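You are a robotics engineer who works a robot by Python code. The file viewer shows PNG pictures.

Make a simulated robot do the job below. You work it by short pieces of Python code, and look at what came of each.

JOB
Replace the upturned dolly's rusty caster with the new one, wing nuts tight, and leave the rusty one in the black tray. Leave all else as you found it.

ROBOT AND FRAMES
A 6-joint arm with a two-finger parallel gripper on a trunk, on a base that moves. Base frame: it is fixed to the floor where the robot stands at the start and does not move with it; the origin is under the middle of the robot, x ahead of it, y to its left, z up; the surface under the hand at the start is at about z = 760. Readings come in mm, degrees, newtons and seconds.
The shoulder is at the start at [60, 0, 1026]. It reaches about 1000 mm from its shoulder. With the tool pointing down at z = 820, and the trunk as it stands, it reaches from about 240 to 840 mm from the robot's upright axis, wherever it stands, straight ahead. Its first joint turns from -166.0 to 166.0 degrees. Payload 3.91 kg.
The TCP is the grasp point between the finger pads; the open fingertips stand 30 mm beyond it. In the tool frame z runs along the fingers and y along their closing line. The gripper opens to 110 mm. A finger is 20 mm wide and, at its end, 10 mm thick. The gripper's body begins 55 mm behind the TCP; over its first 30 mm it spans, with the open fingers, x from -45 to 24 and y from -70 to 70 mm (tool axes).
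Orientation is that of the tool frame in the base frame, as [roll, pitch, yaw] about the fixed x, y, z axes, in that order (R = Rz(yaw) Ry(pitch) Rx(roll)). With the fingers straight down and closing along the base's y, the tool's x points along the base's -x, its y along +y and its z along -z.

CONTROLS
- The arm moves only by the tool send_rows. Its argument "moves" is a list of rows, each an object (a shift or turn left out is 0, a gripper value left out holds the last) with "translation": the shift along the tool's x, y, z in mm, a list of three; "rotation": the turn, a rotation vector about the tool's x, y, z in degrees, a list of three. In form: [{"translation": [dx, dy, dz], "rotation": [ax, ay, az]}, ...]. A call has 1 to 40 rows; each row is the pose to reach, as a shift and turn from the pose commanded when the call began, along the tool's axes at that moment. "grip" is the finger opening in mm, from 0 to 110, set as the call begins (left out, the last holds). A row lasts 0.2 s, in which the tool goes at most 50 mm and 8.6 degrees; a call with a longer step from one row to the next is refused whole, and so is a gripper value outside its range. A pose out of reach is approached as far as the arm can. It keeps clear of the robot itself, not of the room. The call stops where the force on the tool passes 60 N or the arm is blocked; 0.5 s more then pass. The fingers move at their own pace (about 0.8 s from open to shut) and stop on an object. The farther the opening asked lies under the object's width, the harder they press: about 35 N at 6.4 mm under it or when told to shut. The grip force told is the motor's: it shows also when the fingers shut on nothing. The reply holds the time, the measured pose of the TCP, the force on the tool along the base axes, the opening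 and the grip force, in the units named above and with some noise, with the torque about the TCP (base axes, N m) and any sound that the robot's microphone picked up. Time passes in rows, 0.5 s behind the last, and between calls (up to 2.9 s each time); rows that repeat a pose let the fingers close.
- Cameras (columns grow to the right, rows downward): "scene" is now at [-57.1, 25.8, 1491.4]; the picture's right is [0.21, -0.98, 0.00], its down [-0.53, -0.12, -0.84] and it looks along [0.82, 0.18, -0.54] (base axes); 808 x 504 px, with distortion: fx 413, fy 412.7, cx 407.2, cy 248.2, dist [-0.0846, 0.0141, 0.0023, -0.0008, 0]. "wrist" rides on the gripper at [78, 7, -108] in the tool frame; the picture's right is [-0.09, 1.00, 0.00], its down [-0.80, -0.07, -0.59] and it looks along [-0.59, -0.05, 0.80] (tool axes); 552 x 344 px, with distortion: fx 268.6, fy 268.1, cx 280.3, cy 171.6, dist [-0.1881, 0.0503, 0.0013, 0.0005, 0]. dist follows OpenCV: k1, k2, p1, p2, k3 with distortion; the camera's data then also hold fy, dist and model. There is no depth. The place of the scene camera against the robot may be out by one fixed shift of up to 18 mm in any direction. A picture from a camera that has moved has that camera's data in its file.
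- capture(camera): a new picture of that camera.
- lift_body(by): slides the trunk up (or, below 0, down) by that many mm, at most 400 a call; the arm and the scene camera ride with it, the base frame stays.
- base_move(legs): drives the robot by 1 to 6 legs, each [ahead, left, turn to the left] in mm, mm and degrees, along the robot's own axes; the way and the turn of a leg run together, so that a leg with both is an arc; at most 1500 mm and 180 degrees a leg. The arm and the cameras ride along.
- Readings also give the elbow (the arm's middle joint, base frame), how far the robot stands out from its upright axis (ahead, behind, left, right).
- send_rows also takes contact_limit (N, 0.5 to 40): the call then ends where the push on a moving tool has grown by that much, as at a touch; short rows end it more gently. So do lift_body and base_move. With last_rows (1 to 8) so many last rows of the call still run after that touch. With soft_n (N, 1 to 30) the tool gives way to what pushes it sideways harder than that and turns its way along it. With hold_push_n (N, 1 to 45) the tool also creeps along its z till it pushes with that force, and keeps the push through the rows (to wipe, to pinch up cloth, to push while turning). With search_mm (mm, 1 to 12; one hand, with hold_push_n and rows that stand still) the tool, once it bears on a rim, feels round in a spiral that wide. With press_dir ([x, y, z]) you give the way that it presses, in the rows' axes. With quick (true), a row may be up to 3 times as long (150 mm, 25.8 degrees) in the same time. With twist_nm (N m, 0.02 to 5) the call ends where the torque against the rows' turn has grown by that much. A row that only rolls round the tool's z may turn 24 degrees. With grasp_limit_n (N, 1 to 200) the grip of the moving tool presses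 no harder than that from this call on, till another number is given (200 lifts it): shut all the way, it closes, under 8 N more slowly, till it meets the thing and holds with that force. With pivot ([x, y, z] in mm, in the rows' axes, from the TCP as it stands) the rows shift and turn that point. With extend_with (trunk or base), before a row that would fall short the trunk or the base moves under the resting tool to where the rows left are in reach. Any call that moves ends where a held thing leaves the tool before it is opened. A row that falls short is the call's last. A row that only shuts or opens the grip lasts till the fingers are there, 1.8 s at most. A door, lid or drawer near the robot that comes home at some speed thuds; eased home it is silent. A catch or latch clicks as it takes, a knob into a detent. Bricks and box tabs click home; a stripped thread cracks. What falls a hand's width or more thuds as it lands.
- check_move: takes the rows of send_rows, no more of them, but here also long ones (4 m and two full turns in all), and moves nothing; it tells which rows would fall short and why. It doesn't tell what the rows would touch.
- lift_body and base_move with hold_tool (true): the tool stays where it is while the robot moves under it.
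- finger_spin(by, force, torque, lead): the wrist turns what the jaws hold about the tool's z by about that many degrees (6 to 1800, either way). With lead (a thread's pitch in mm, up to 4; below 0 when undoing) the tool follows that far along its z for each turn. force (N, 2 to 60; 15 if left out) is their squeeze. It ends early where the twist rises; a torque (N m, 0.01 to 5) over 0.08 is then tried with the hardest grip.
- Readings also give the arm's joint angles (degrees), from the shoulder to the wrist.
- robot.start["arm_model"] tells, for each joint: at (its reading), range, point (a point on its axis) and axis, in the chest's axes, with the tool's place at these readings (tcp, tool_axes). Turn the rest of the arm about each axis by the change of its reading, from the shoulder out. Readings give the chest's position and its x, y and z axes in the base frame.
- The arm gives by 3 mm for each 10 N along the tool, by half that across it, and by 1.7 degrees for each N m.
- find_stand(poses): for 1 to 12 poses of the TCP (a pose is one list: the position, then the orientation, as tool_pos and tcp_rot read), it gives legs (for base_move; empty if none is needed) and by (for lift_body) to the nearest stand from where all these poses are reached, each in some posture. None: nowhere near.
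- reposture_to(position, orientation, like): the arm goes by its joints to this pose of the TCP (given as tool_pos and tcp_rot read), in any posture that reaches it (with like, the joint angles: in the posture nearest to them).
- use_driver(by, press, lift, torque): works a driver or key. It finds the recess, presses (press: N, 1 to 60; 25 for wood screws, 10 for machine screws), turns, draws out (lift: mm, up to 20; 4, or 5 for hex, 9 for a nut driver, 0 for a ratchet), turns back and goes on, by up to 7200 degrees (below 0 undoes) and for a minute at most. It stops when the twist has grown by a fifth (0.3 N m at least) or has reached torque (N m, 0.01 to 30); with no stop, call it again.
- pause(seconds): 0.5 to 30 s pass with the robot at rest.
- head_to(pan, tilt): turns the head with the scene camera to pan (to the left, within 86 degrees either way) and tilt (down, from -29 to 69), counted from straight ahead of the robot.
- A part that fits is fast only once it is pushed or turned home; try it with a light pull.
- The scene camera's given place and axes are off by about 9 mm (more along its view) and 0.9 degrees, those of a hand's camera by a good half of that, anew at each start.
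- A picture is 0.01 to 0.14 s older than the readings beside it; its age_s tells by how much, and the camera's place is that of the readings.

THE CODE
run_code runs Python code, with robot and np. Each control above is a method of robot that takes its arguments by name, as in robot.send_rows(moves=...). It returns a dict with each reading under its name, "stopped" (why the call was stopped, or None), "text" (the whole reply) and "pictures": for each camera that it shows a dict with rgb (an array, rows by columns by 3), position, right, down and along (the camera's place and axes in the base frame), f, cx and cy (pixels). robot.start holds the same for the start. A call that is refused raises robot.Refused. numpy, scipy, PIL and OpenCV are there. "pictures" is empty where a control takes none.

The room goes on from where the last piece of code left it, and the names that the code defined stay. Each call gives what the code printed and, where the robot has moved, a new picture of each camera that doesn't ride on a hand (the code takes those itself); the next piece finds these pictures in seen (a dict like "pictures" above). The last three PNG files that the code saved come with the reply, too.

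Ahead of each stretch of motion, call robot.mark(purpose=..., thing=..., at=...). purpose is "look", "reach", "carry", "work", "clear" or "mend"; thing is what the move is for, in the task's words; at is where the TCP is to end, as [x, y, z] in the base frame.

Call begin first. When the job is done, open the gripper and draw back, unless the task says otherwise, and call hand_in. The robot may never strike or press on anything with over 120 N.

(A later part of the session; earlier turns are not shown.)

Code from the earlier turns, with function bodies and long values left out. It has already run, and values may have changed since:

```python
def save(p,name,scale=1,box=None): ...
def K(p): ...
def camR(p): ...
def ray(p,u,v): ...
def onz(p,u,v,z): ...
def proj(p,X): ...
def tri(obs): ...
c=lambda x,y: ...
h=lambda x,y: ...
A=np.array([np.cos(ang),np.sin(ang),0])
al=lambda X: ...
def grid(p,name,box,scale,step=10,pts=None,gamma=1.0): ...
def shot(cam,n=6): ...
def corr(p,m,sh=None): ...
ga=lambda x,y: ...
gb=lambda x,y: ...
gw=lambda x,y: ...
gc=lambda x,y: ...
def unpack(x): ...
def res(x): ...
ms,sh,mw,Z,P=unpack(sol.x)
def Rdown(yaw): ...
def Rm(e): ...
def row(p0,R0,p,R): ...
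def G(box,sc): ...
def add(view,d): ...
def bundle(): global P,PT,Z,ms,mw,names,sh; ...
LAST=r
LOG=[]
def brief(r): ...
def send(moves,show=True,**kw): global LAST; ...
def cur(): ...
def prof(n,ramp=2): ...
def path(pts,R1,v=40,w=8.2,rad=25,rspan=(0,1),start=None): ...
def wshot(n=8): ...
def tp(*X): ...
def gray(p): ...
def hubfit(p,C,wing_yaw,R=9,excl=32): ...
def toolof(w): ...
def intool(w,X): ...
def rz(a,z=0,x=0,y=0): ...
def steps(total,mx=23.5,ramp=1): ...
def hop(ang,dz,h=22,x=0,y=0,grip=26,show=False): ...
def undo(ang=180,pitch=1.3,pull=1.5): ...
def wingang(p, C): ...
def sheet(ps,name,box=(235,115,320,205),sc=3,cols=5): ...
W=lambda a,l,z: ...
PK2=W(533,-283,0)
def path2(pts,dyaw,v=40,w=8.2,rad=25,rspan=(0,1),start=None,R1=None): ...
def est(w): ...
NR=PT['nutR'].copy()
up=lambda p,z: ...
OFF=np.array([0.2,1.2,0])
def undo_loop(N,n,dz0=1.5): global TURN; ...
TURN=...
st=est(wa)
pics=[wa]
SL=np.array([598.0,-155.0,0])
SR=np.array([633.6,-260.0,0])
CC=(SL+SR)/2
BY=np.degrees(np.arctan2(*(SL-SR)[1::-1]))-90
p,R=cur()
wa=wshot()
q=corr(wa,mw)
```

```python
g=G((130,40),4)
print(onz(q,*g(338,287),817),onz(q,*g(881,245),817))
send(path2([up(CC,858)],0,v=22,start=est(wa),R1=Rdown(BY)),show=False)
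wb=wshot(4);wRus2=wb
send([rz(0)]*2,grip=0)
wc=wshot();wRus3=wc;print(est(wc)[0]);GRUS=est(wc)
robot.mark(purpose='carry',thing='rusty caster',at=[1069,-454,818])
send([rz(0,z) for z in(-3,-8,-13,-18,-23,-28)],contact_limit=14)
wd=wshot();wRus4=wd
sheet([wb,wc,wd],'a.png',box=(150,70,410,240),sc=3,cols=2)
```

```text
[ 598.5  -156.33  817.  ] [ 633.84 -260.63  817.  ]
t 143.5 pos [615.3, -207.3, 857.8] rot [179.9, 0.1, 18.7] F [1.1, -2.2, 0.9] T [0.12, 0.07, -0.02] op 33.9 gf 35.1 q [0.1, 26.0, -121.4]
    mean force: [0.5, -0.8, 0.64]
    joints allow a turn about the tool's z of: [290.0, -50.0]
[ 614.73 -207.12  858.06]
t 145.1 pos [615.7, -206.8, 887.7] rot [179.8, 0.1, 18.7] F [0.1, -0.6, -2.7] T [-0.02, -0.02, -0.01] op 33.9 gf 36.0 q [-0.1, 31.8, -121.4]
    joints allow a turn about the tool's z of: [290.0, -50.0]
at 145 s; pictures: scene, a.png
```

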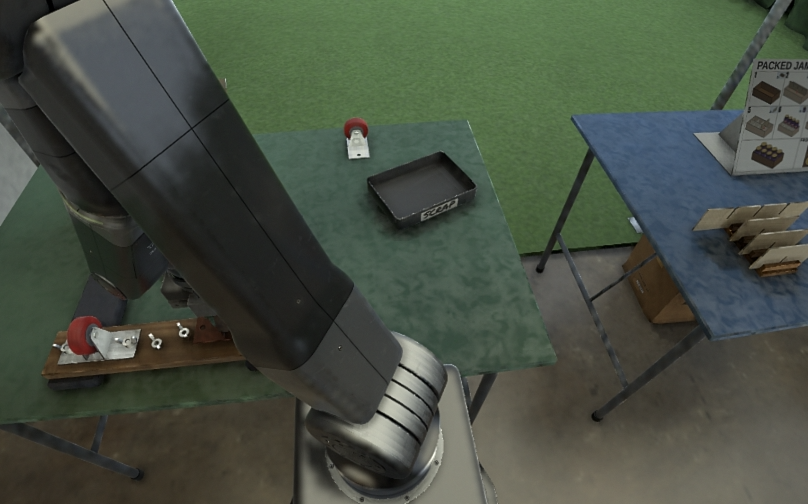

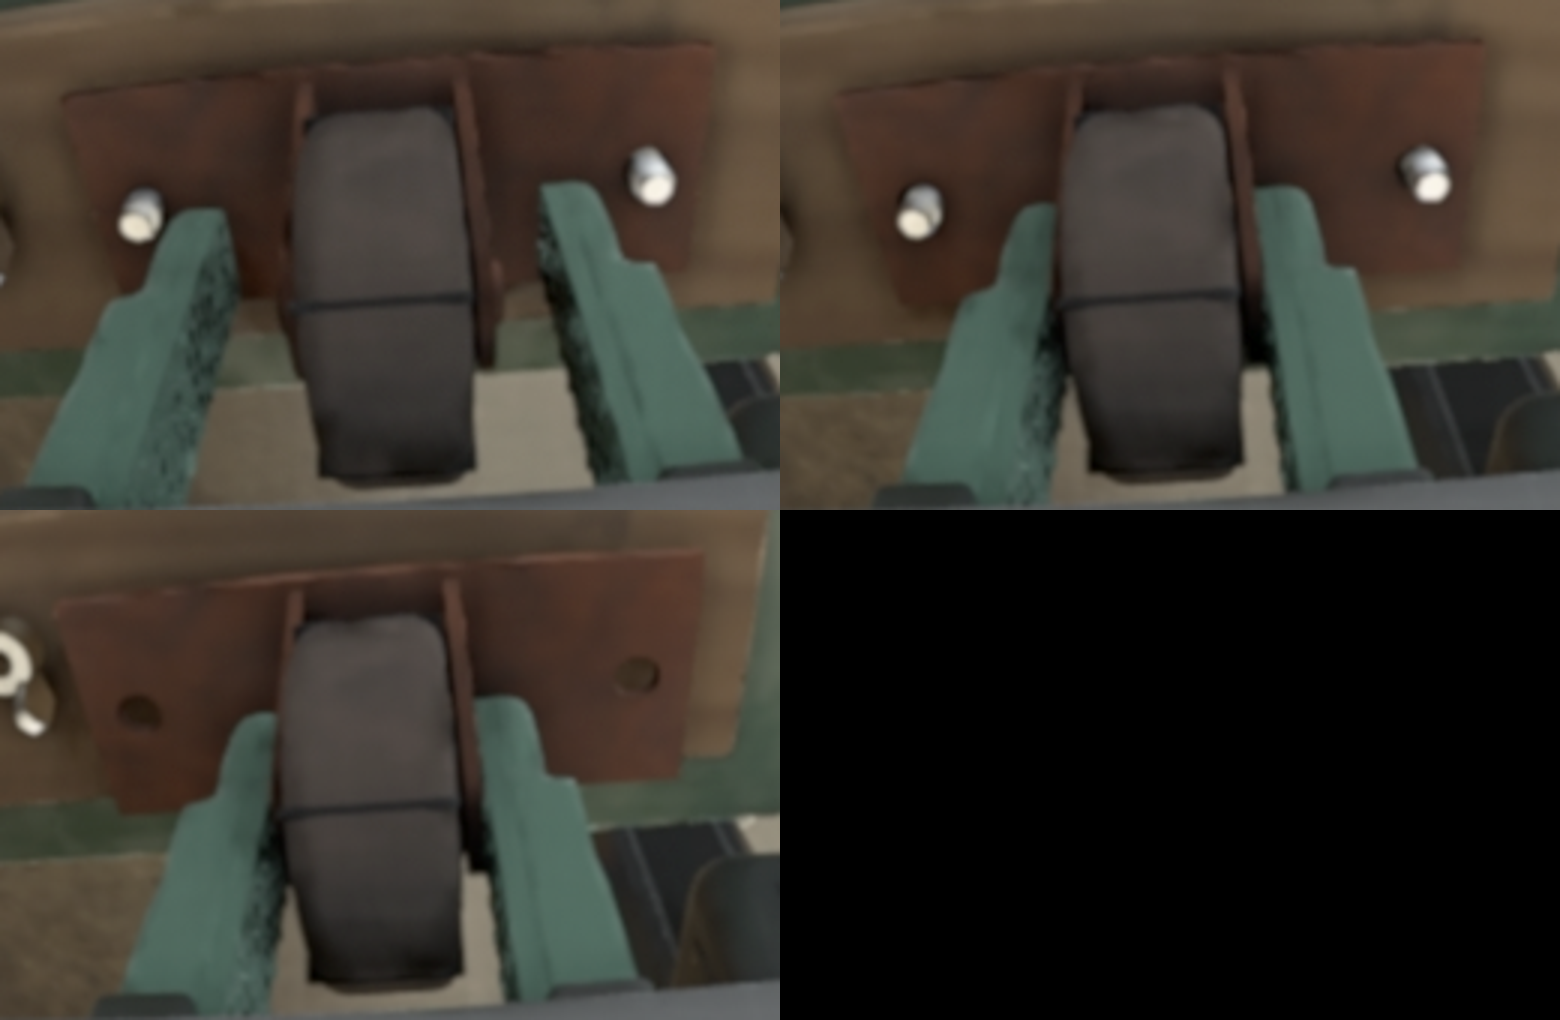

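```python
TC=(PT['t1']+PT['t3'])/2;print(TC)
st=est(wd)
rows=path2([up(st[0],925),up(TC,925),up(TC,875)],-150,v=42,rad=40,rspan=(.06,.93),start=st)
ck=robot.check_move(moves=rows)['text'];print(len(rows),ck)
if ck.startswith('every'):
    send(rows)
    wa=wshot();save(wa,'w.png',2);wTray=wa
```

```text
[1068.8  -454.16  801.18]
23 every row is in reach
t 150.9 pos [1069.0, -453.9, 872.9] rot [179.7, 0.3, -131.1] F [0.0, 0.9, -2.4] T [0.02, -0.01, 0.03] op 33.9 gf 35.3 q [0.4, 55.5, -38.4]
    joints allow a turn about the tool's z of: [210.0, -130.0]
at 151 s; pictures: scene, w.png
```

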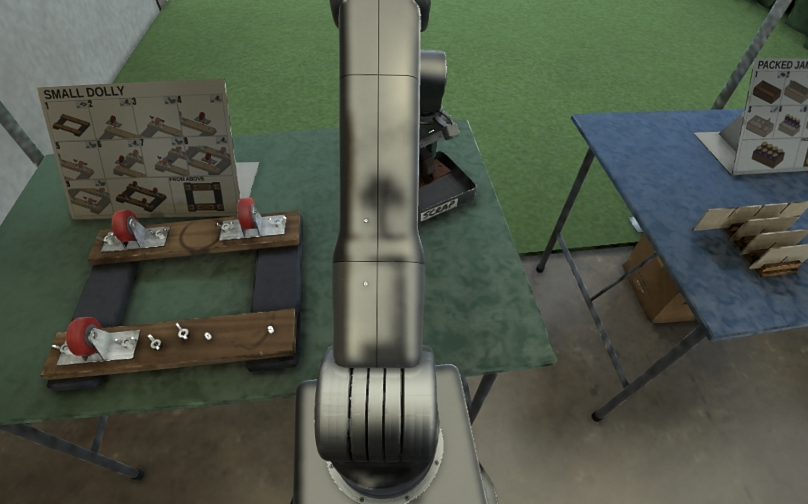

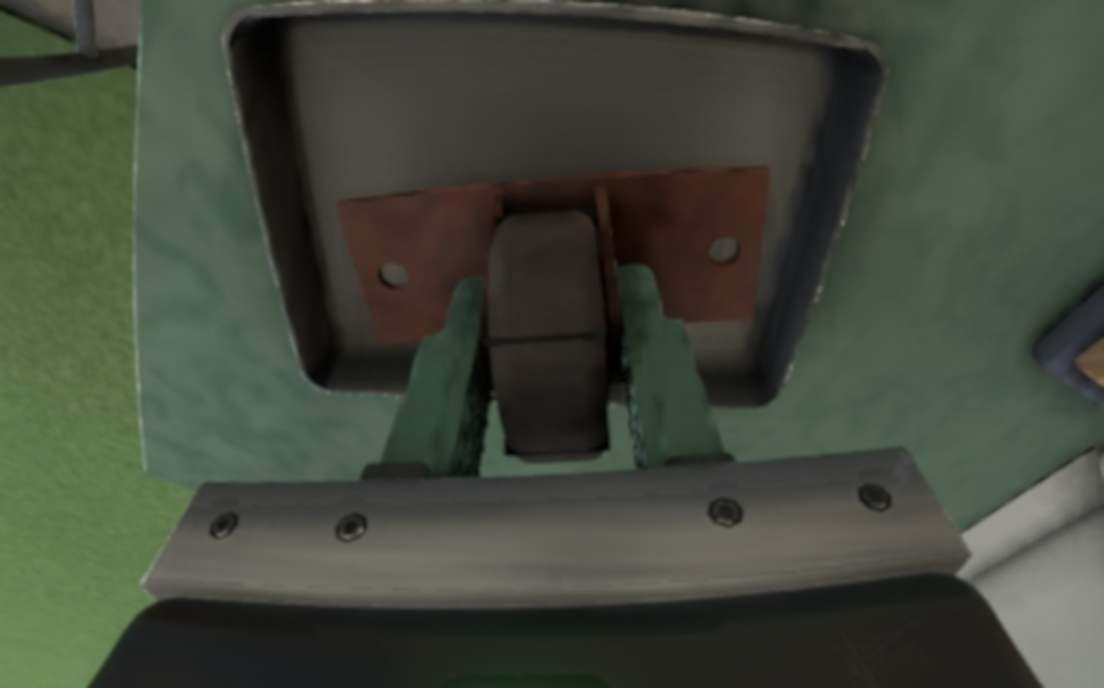

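```python
sT=shot('scene')
st=est(wa)
send(path2([up(st[0],824)],0,v=22,start=st),show=False)
send([rz(0,z) for z in(2,4,6,7.5,9,10.5,12,13.5)],contact_limit=4)
grid(sT,'a.png',(30,70,320,400),4,gamma=.7,step=0)
NC=(PT['n1']+PT['n3'])/2;NY=np.degrees(np.arctan2(*(PT['n1']-PT['n2'])[1::-1]));print(NC,NY)
S=np.array(LAST['chest position'])+np.array(LAST['chest axes'])[0]*59.5;print(S,np.linalg.norm((NC-S)[:2]))
p,R=cur()
for back in(0,4,8,12):
  for z in(815,880):
    print(back,z,robot.check_move(moves=[row(p,R,up(p,900),R),row(p,R,up(NC-A*back,z),Rdown(NY+270))])['text'])
```

```text
t 154.0 pos [1068.6, -455.3, 818.2] rot [180.0, -0.1, -131.0] F [0.4, 0.6, -2.0] T [0.03, -0.02, 0.03] op 33.9 gf 34.4 q [-0.2, 49.9, -38.0]
    joints allow a turn about the tool's z of: [210.0, -130.0]
    stopped in row 7: the force on the tool changed by as much as was asked; the commanded pose now lies on the row's line, as far along as the tool got
[1234.45 -249.18  763.54] 19.365000248531484
[ 483.97 -500.57 1026.49] 791.4671042975298
0 815 every row is in reach
0 880 would fall short: row 2 (row 2: joint 3 at its end (1 is at the shoulder); short by 5.0 mm and 1.0 degrees; the last pose is in reach with the trunk moved by 50.0 mm; with extend_with the robot looks for a place from which the rows are in reach)
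4 815 every row is in reach
4 880 every row is in reach
8 815 every row is in reach
8 880 every row is in reach
12 815 every row is in reach
12 880 every row is in reach
at 154 s; pictures: scene, a.png
```

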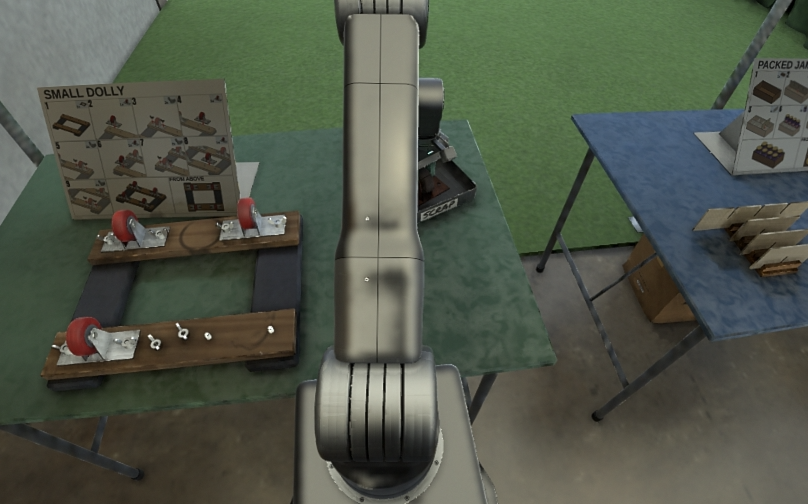

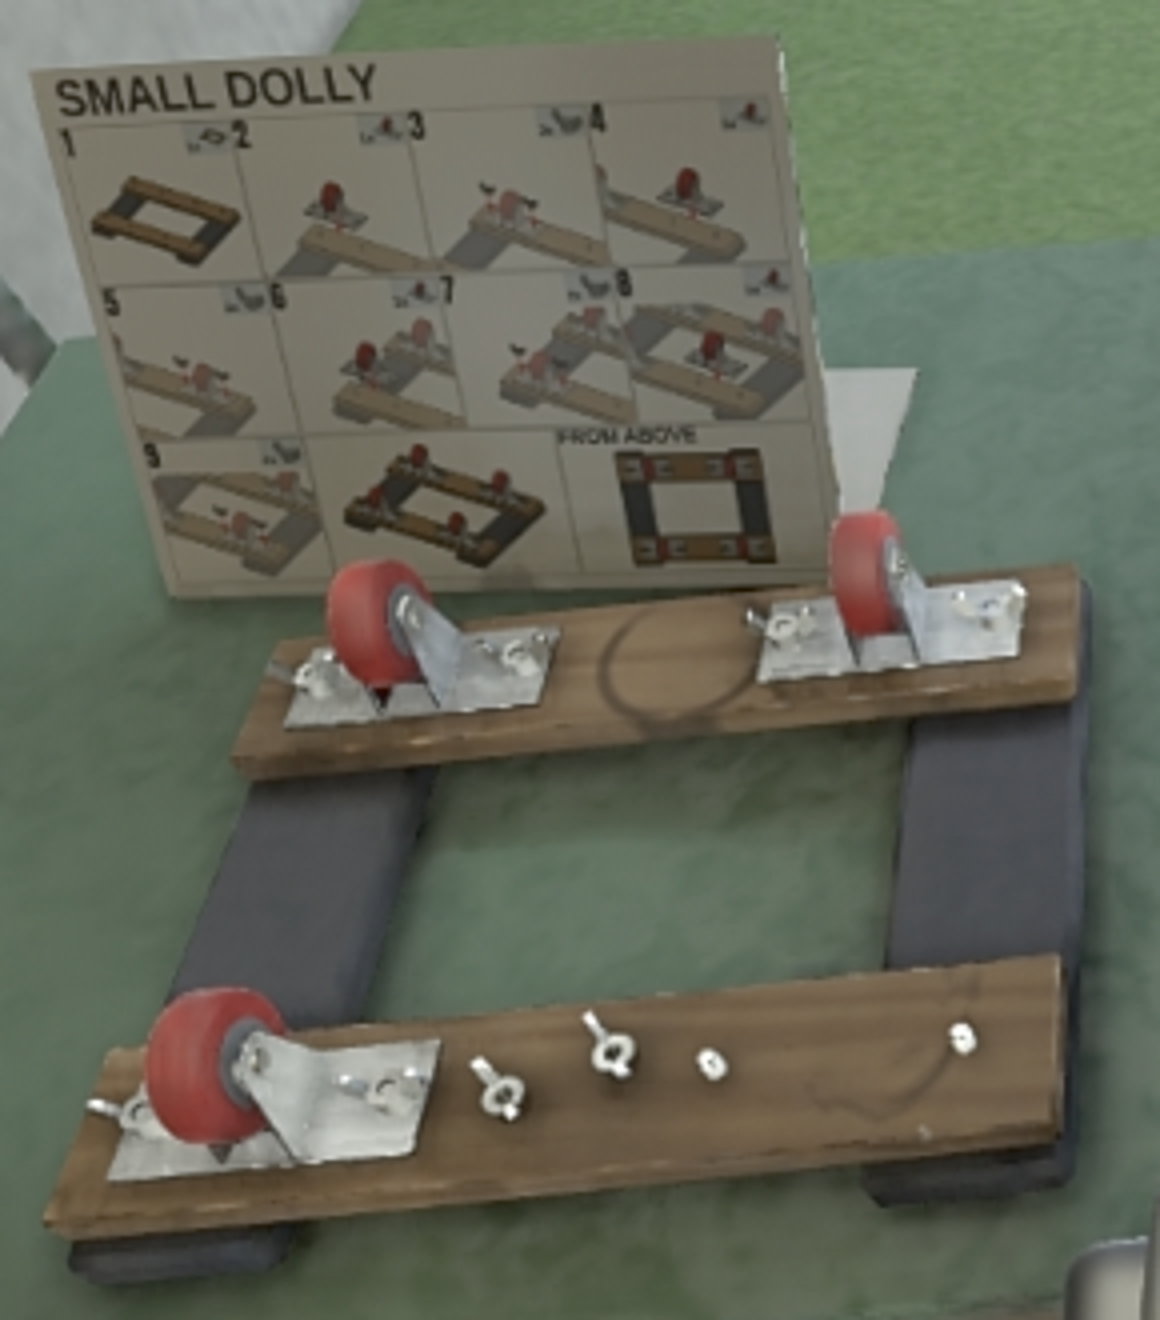

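```python
p,R=cur()
H=up(NC-A*14,888)
rows=[rz(0,.7),rz(0,.7),rz(0,.7)]+path2([up(p,915),up(H,915)-A*8,H],NY+270-229,v=36,rad=30,rspan=(.2,.9))
ck=robot.check_move(moves=rows)['text'];print(len(rows),ck)
if ck.startswith('every'):
    robot.mark(purpose='reach',thing='new caster',at=[float(NC[0]),float(NC[1]),815])
    send(rows,grip=76)
    wa=wshot();wNew=wa;print(est(wa)[0])
    grid(wa,'a.png',(130,20,430,220),5,gamma=1,pts=proj(corr(wa,mw),[PT[k] for k in('n1','n2','n3','nh')]))
```

```text
16 every row is in reach
t 159.0 pos [1221.9, -253.3, 888.3] rot [-179.8, -0.2, -70.7] F [-0.2, 0.6, 0.0] T [0.01, -0.01, -0.02] op 75.9 gf 0.1 q [-0.2, 88.9, -85.9]
    joints allow a turn about the tool's z of: [250.0, -80.0]
[1222.23 -252.9   887.89]
at 159 s; pictures: scene, a.png
```

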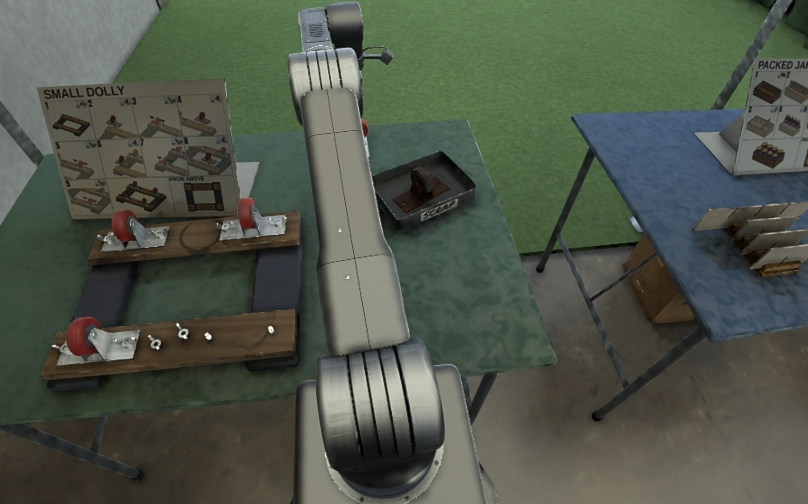

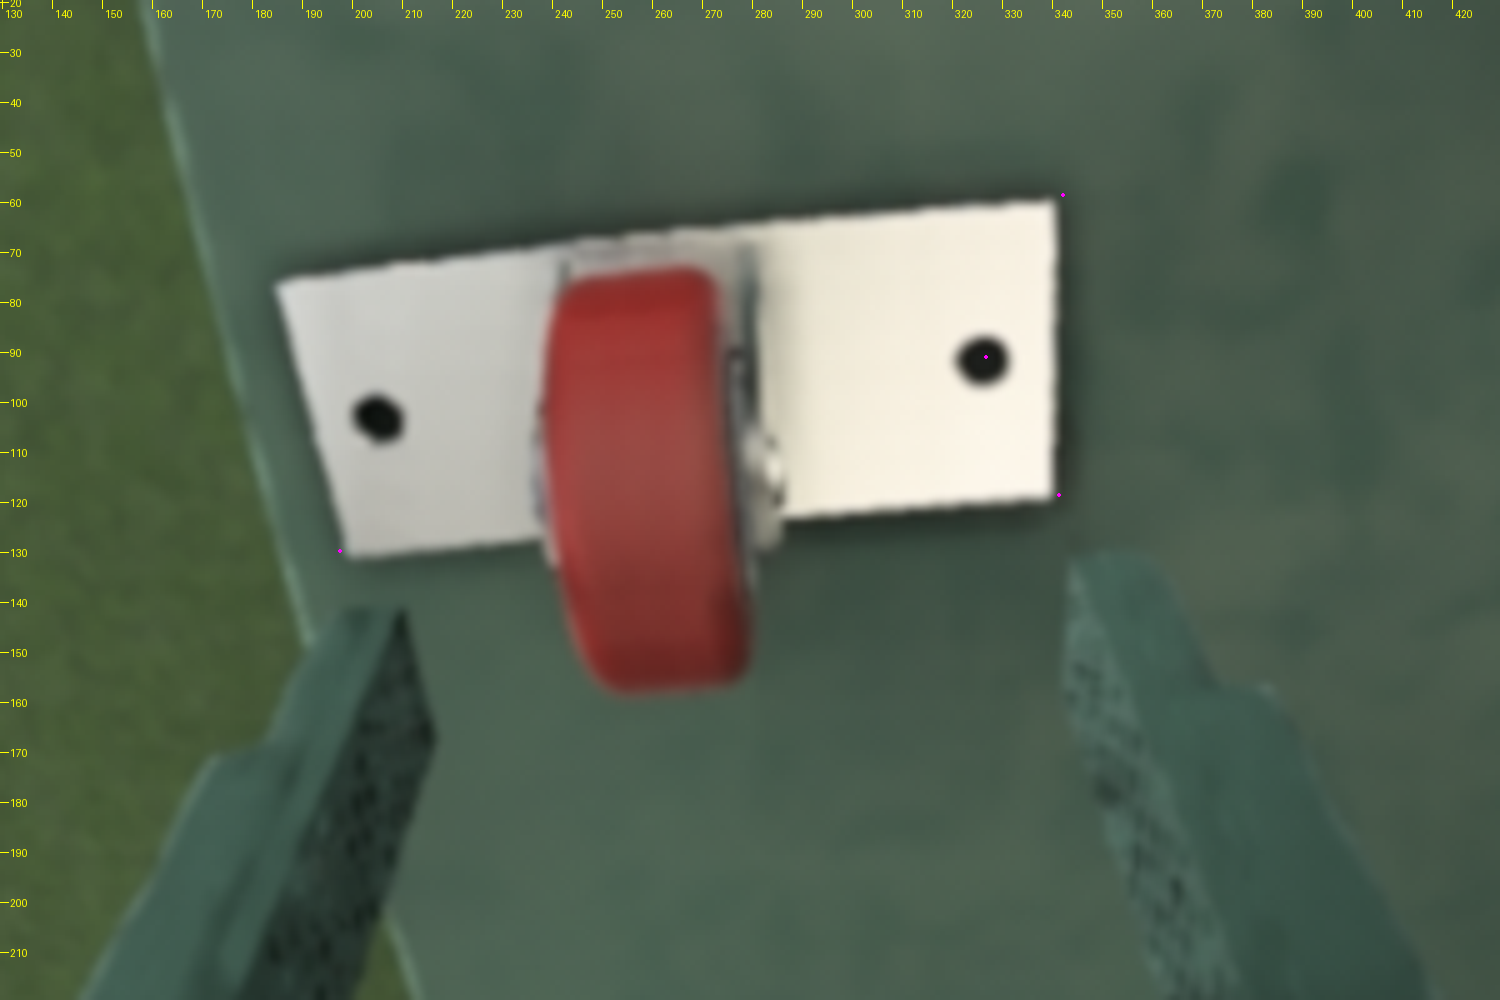

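```python
def blob(p,uv,r=8,dark=True):
    g=gray(p);uv=np.array(uv,float)
    for _ in range(4):
        yy,xx=np.mgrid[int(uv[1])-r-1:int(uv[1])+r+2,int(uv[0])-r-1:int(uv[0])+r+2];m=np.hypot(xx-uv[0],yy-uv[1])<=r
        v=g[yy,xx]*(-1 if dark else 1);lo,hi=np.percentile(v[m],20),v[m].max();w=np.clip((v-lo)/(hi-lo)-.35,0,.3)*m
        uv=np.array([(w*xx).sum(),(w*yy).sum()])/w.sum()
    return uv
q=corr(wa,mw);u1,u2=blob(wa,(205,103)),blob(wa,(326,92))
for z in(761,763,765):
    h1,h2=onz(q,*u1,z),onz(q,*u2,z);print(z,h1,h2,np.linalg.norm(h1-h2))
h1,h2=onz(q,*u1,762.5),onz(q,*u2,762.5)
d=intool(wa,(h1+h2)/2)-OFF;e=intool(wa,h2)-intool(wa,h1);da=np.degrees(np.arctan2(-e[0],e[1]));print(d,da)
st=est(wa);tgt=st[0]+st[1]@d;tgt[2]=815;y1=LAST['tcp_rot'][2]-da
rows=path2([up(tgt,855)-A*3,tgt],-da,v=18,rad=20,start=st)
ck=robot.check_move(moves=rows)['text'];print(tgt,len(rows),ck)
if ck.startswith('every'):
    send(rows,grip=56)
    wb=wshot();q=corr(wb,mw);u1,u2=blob(wb,(197,137),10),blob(wb,(362,125),10)
    h1,h2=onz(q,*u1,762.5),onz(q,*u2,762.5);print(u1,u2,intool(wb,h1)-OFF,intool(wb,h2)-OFF)
    grid(wb,'a.png',(130,50,430,240),4,gamma=1,pts=[u1,u2])
```

```text
761 [1285.89 -227.98  761.  ] [1181.7 -265.9  761. ] 110.88451752287682
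763 [1285.5  -228.88  763.  ] [1182.19 -266.48  763.  ] 109.93004717176844
765 [1285.1  -229.79  765.  ] [1182.69 -267.06  765.  ] 108.97557682066007
[ -1.5  -13.32 124.99] -0.6801322994663466
[1234.72 -247.33  815.  ] 7 every row is in reach
t 161.1 pos [1234.6, -247.6, 812.7] rot [-180.0, -0.2, -70.3] F [-0.2, 0.4, 0.7] T [-0.03, 0.0, 0.0] op 55.7 gf 0.0 q [-0.2, 88.0, -86.3]
    joints allow a turn about the tool's z of: [250.0, -80.0]
[217.16 139.23] [374.35 128.76] [ -1.54 -41.43  51.27] [-1.9  63.74 51.3 ]
at 161 s; pictures: scene, a.png
```

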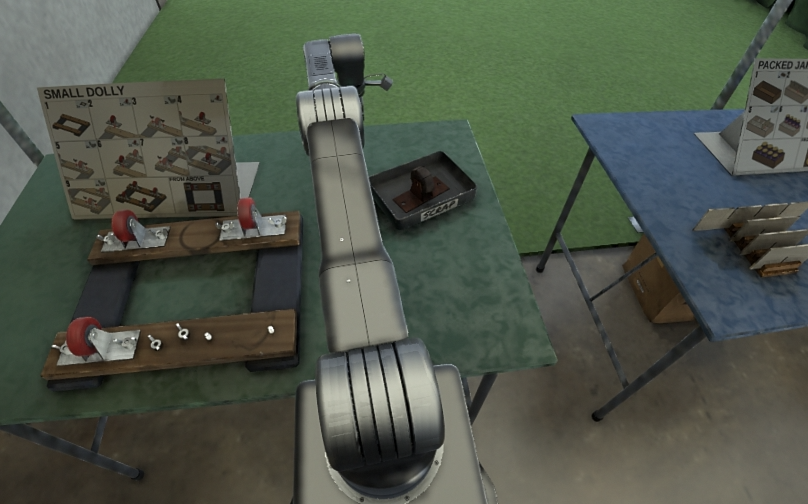

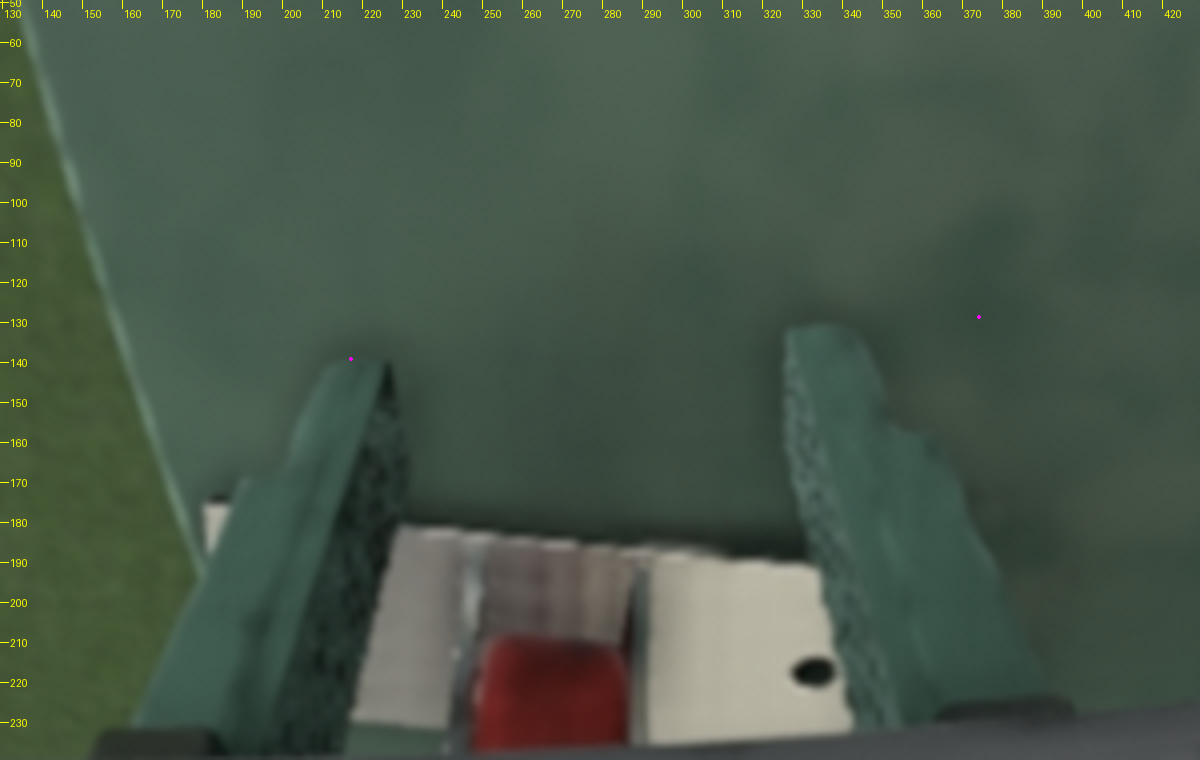

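```python
g=G((130,50),4)
uh=blob(wb,g(813,672),7)
Hn=onz(q,*uh,762.5);E1=onz(q,*g(203,503),762.5);E2=onz(q,*g(820,567),762.5);E3=onz(q,*g(400,525),762.5);E4=onz(q,*g(400,722),762.5)
print(Hn,E1,E2,E3,E4)
u=(E1-E2)/np.linalg.norm(E1-E2);NC2=Hn+u*55;NY2=np.degrees(np.arctan2(u[1],u[0]));print(NC2,al(NC2),NY2,np.linalg.norm((NC2-S)[:2]),(E1-Hn)@u)
print('table edge',al(onz(q,*g(25,0),760)),al(onz(q,*g(200,570),760)))
sN=shot('scene');cN=corr(sN,ms,sh)
gs=G((30,70),4)
print('sheet foot',al(onz(cN,*gs(918,368),760)),al(onz(cN,*gs(880,508),760)),'sheet bottom L',al(onz(cN,*gs(168,598),760)))
o,dd=ray(cN,*gs(780,37));print([al(o+dd*(aa-o@A)/(dd@A)) for aa in(880,920,960)])
save(wb,'w.png',2);grid(sN,'a.png',(200,20,430,200),6,gamma=.8)
print(LOG[-1]['text'])
```

```text
[1170.81 -184.71  762.5 ] [1297.33 -196.26  762.5 ] [1180.65 -211.84  762.5 ] [1260.07 -201.02  762.5 ] [1252.32 -146.55  762.5 ]
[1225.33 -177.43  762.5 ] [1117.13 -533.78  762.5 ] 7.606805541500658 808.7213437239233 123.88120883528278
table edge [1187.58 -665.35  760.  ] [1186.76 -554.78  760.  ]
sheet foot [1054.08 -346.25  760.  ] [ 922.97 -338.57  760.  ] sheet bottom L [896.99  91.23 760.  ]
[array([ 880.  , -388.95, 1090.37]), array([ 920.  , -375.32, 1069.25]), array([ 960.  , -361.69, 1048.13])]
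t: 161.1
tool_pos: [1234.6, -247.6, 812.7]
tcp_rot: [-180.0, -0.2, -70.3]
ft_force: [-0.2, 0.4, 0.7]
torque: [-0.03, 0.0, 0.0]
opening: 55.7
grip_force: 0.0
joint angles: [-5.0, 89.3, 0.0, 2.5, -0.2, 88.0, -86.3]
elbow: [875.5, -332.6, 1082.9]
joints allow a turn about the tool's z of: [250.0, -80.0]
trunk travel left (down, up): [-441.0, 99.0]
robot x, y, heading: [426.7, -518.2, 18.3]
stands out: [909.0, 280.0, 280.0, 280.0]
chest position: [427.4, -517.8, 1026.5]
chest axes: [[0.9491, 0.3148, -0.0025], [-0.3148, 0.9491, -0.0002], [0.0023, 0.0009, 1.0]]
head pan, tilt: [-8.1, 51.9]
stops so far: 1
at 161 s; pictures: w.png, a.png
```

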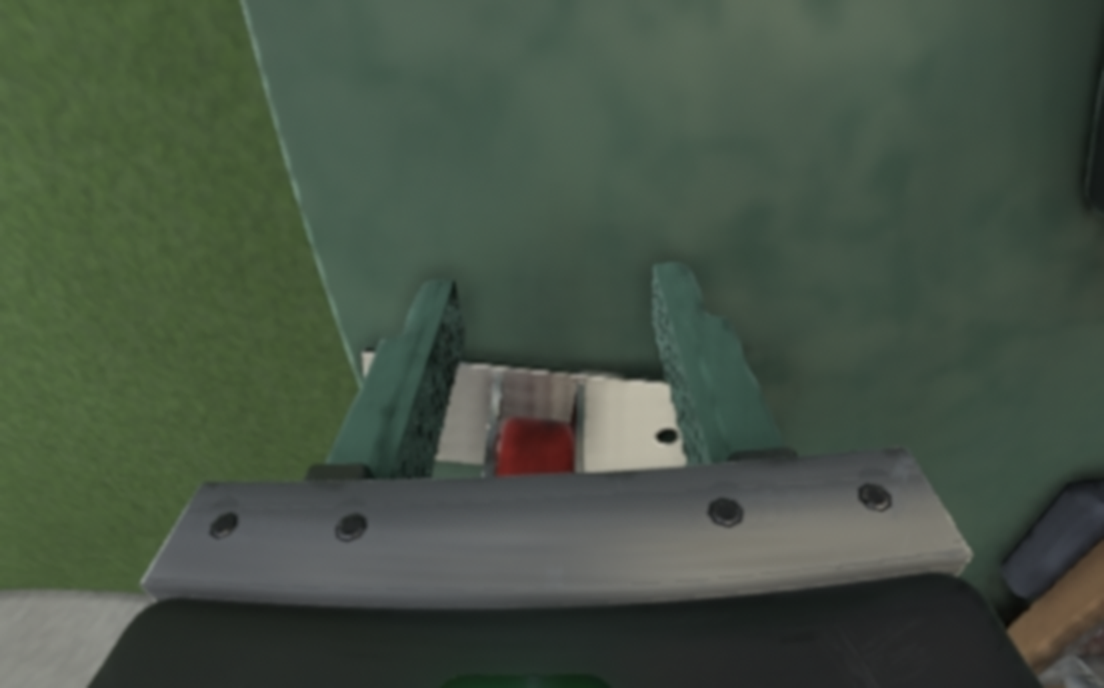

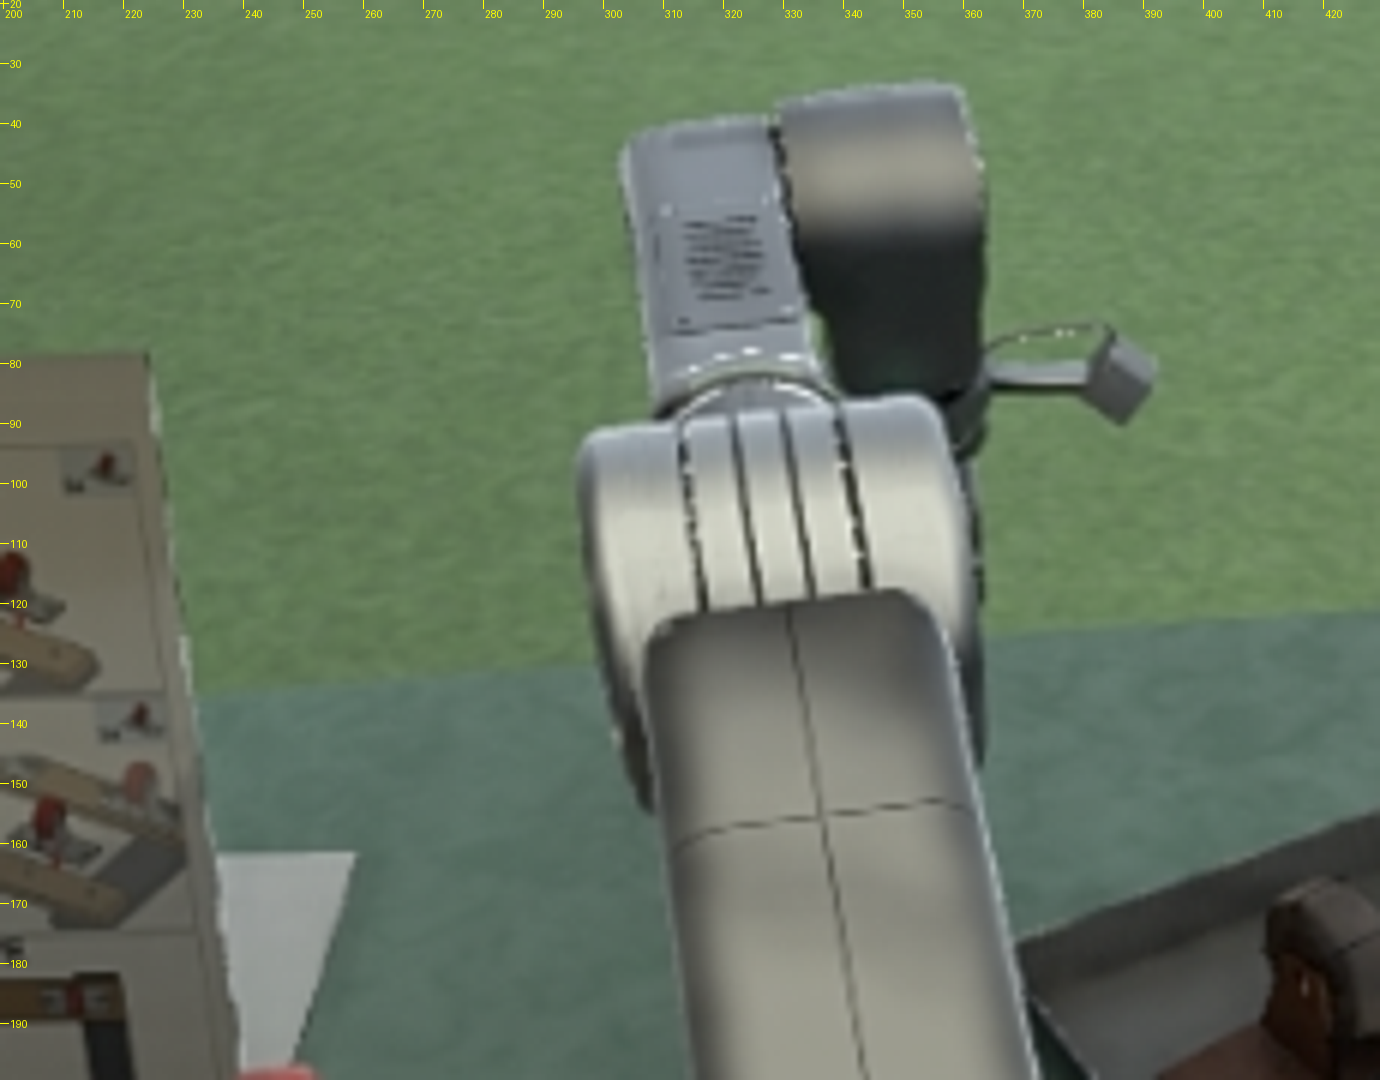

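```python
st=est(wb);T2=up(NC2-u*28,815);side=np.array([u[1],-u[0],0])
robot.mark(purpose='mend',thing='new caster',at=[float(v) for v in T2])
P1=T2+side*42;print(np.linalg.norm((P1-S)[:2]),np.linalg.norm((T2-S)[:2]))
rows=[rz(0)]+path2([P1],NY2-90+70.3,v=6,w=3,start=st,R1=Rdown(NY2-90))
ck=robot.check_move(moves=rows)['text'];print(len(rows),ck)
if ck.startswith('every'):
    send(rows,grip=110,contact_limit=3)
    wb=wshot();q=corr(wb,mw);print(est(wb)[0],P1)
    grid(wb,'a.png',(110,70,410,250),5,gamma=1,pts=proj(q,[Hn,Hn+110*u,E1]))
```

```text
770.9542494662672 781.8364183624576
10 every row is in reach
t 164.3 pos [1203.1, -222.2, 815.1] rot [179.8, 0.3, -82.3] F [0.5, -0.3, 0.0] T [0.01, 0.01, 0.03] op 110.2 gf 0.1 q [0.2, 80.9, -71.9]
    joints allow a turn about the tool's z of: [240.0, -100.0]
[1203.76 -222.23  815.02] [1203.13 -222.76  815.  ]
at 164 s; pictures: scene, a.png
```

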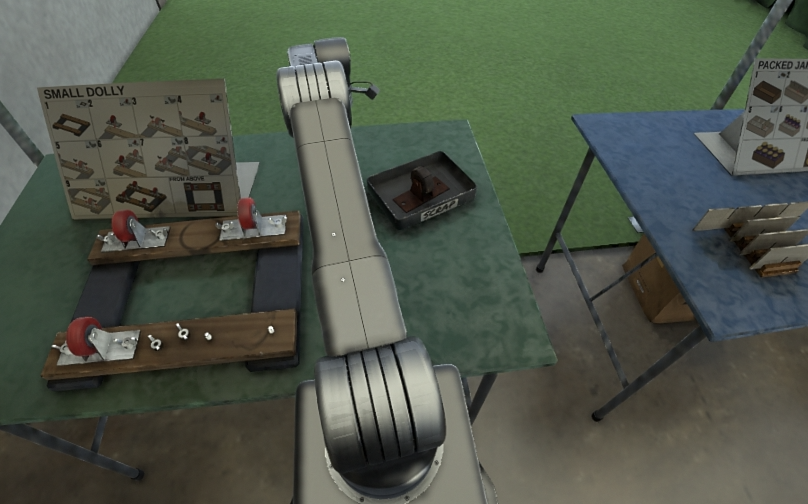

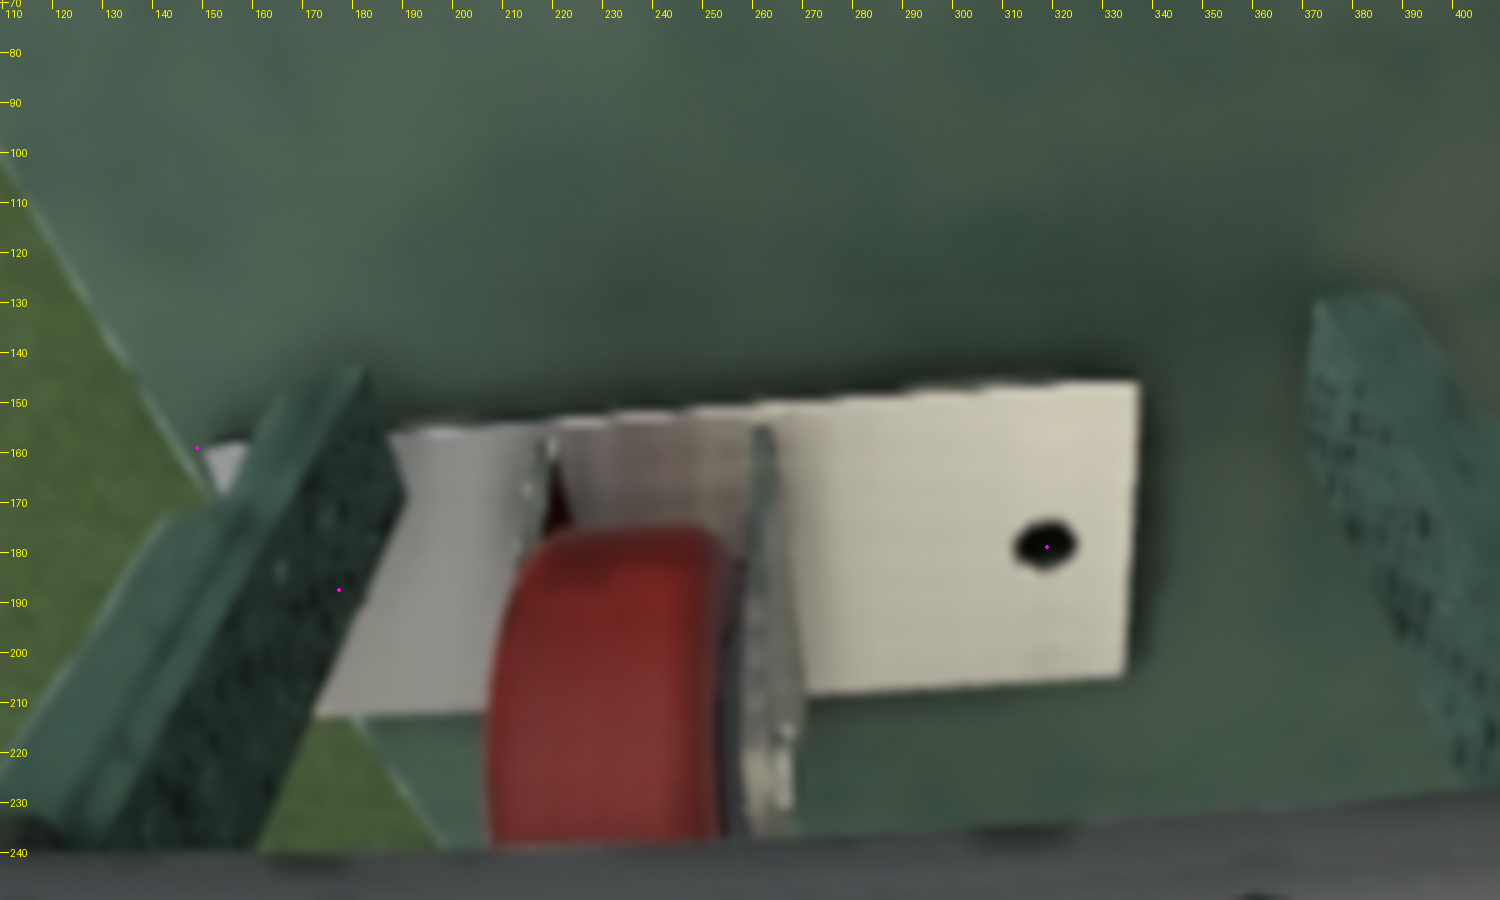

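```python
g=G((110,70),5);uh=blob(wb,g(1045,545),8)
hh=intool(wb,onz(q,*uh,763))-OFF;e=intool(wb,onz(q,*g(1139,381),763))-intool(wb,onz(q,*g(203,445),763));print(hh,e)
e/=np.linalg.norm(e);cen=hh-55*e;print(cen)
send([{'translation':[float(cen[0]*k),0,0]} for k in prof(10)],contact_limit=2.5)
wb=wshot();q=corr(wb,mw);print(est(wb)[0],T2)
uh=blob(wb,proj(q,Hn)[0],8);print(onz(q,*uh,762.5),Hn,intool(wb,onz(q,*uh,763))-OFF)
grid(wb,'a.png',(110,60,410,250),5,gamma=1,pts=proj(q,[Hn,Hn+110*u,E1]))
```

```text
[-41.16  26.4   52.16] [ -1.34 134.93   0.53]
[-40.61 -28.6   51.95]
t 166.8 pos [1197.6, -182.5, 815.9] rot [179.7, 0.3, -82.3] F [0.1, -0.9, -0.7] T [-0.01, 0.01, 0.0] op 110.2 gf 0.1 q [0.2, 84.4, -69.2]
    joints allow a turn about the tool's z of: [240.0, -100.0]
[1197.95 -182.74  815.76] [1197.57 -181.13  815.  ]
[1169.81 -185.17  762.5 ] [1170.81 -184.71  762.5 ] [-1.5  26.93 52.8 ]
at 167 s; pictures: scene, a.png
```

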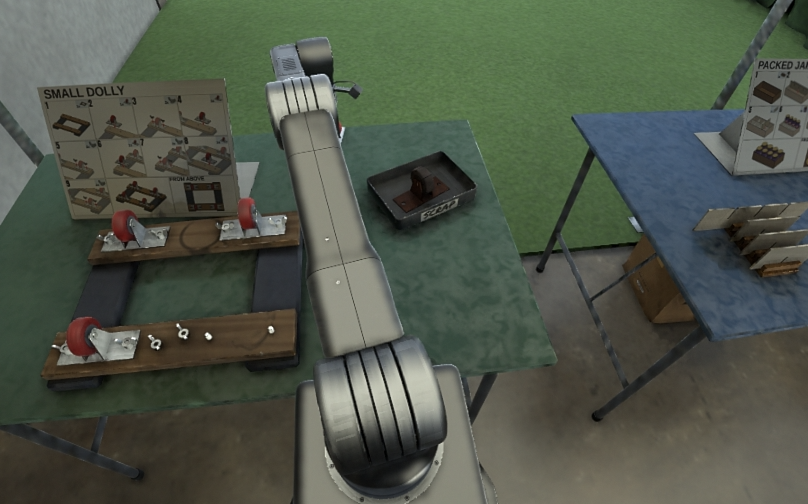

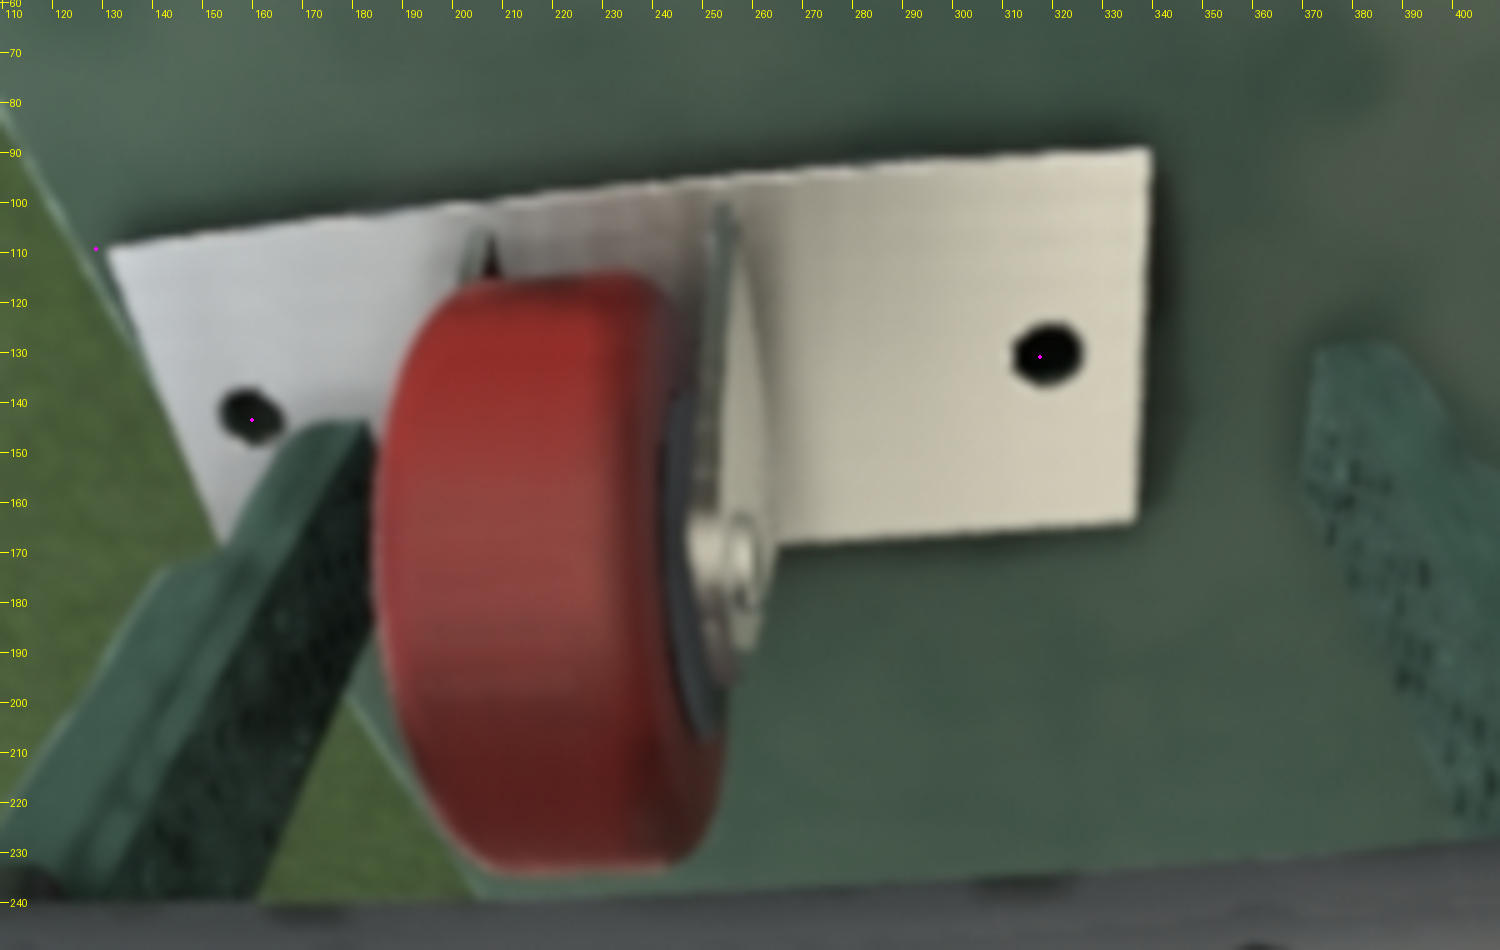

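```python
send([rz(0,0,-.8,0)]*10,grip=0,grasp_limit_n=7)
wb=wshot();q=corr(wb,mw);print(est(wb)[0])
grid(wb,'a.png',(110,60,410,250),5,gamma=1)
```

```text
t 173.8 pos [1198.2, -181.6, 815.4] rot [-180.0, 0.1, -82.2] F [-0.6, 0.9, -0.8] T [-0.01, -0.07, 0.04] op 34.0 gf 6.8 q [0.1, 84.2, -69.1]
    mean force: [-0.63, 0.45, 0.45]
    joints allow a turn about the tool's z of: [240.0, -100.0]
[1198.57 -181.92  815.76]
at 174 s; pictures: scene, a.png
```

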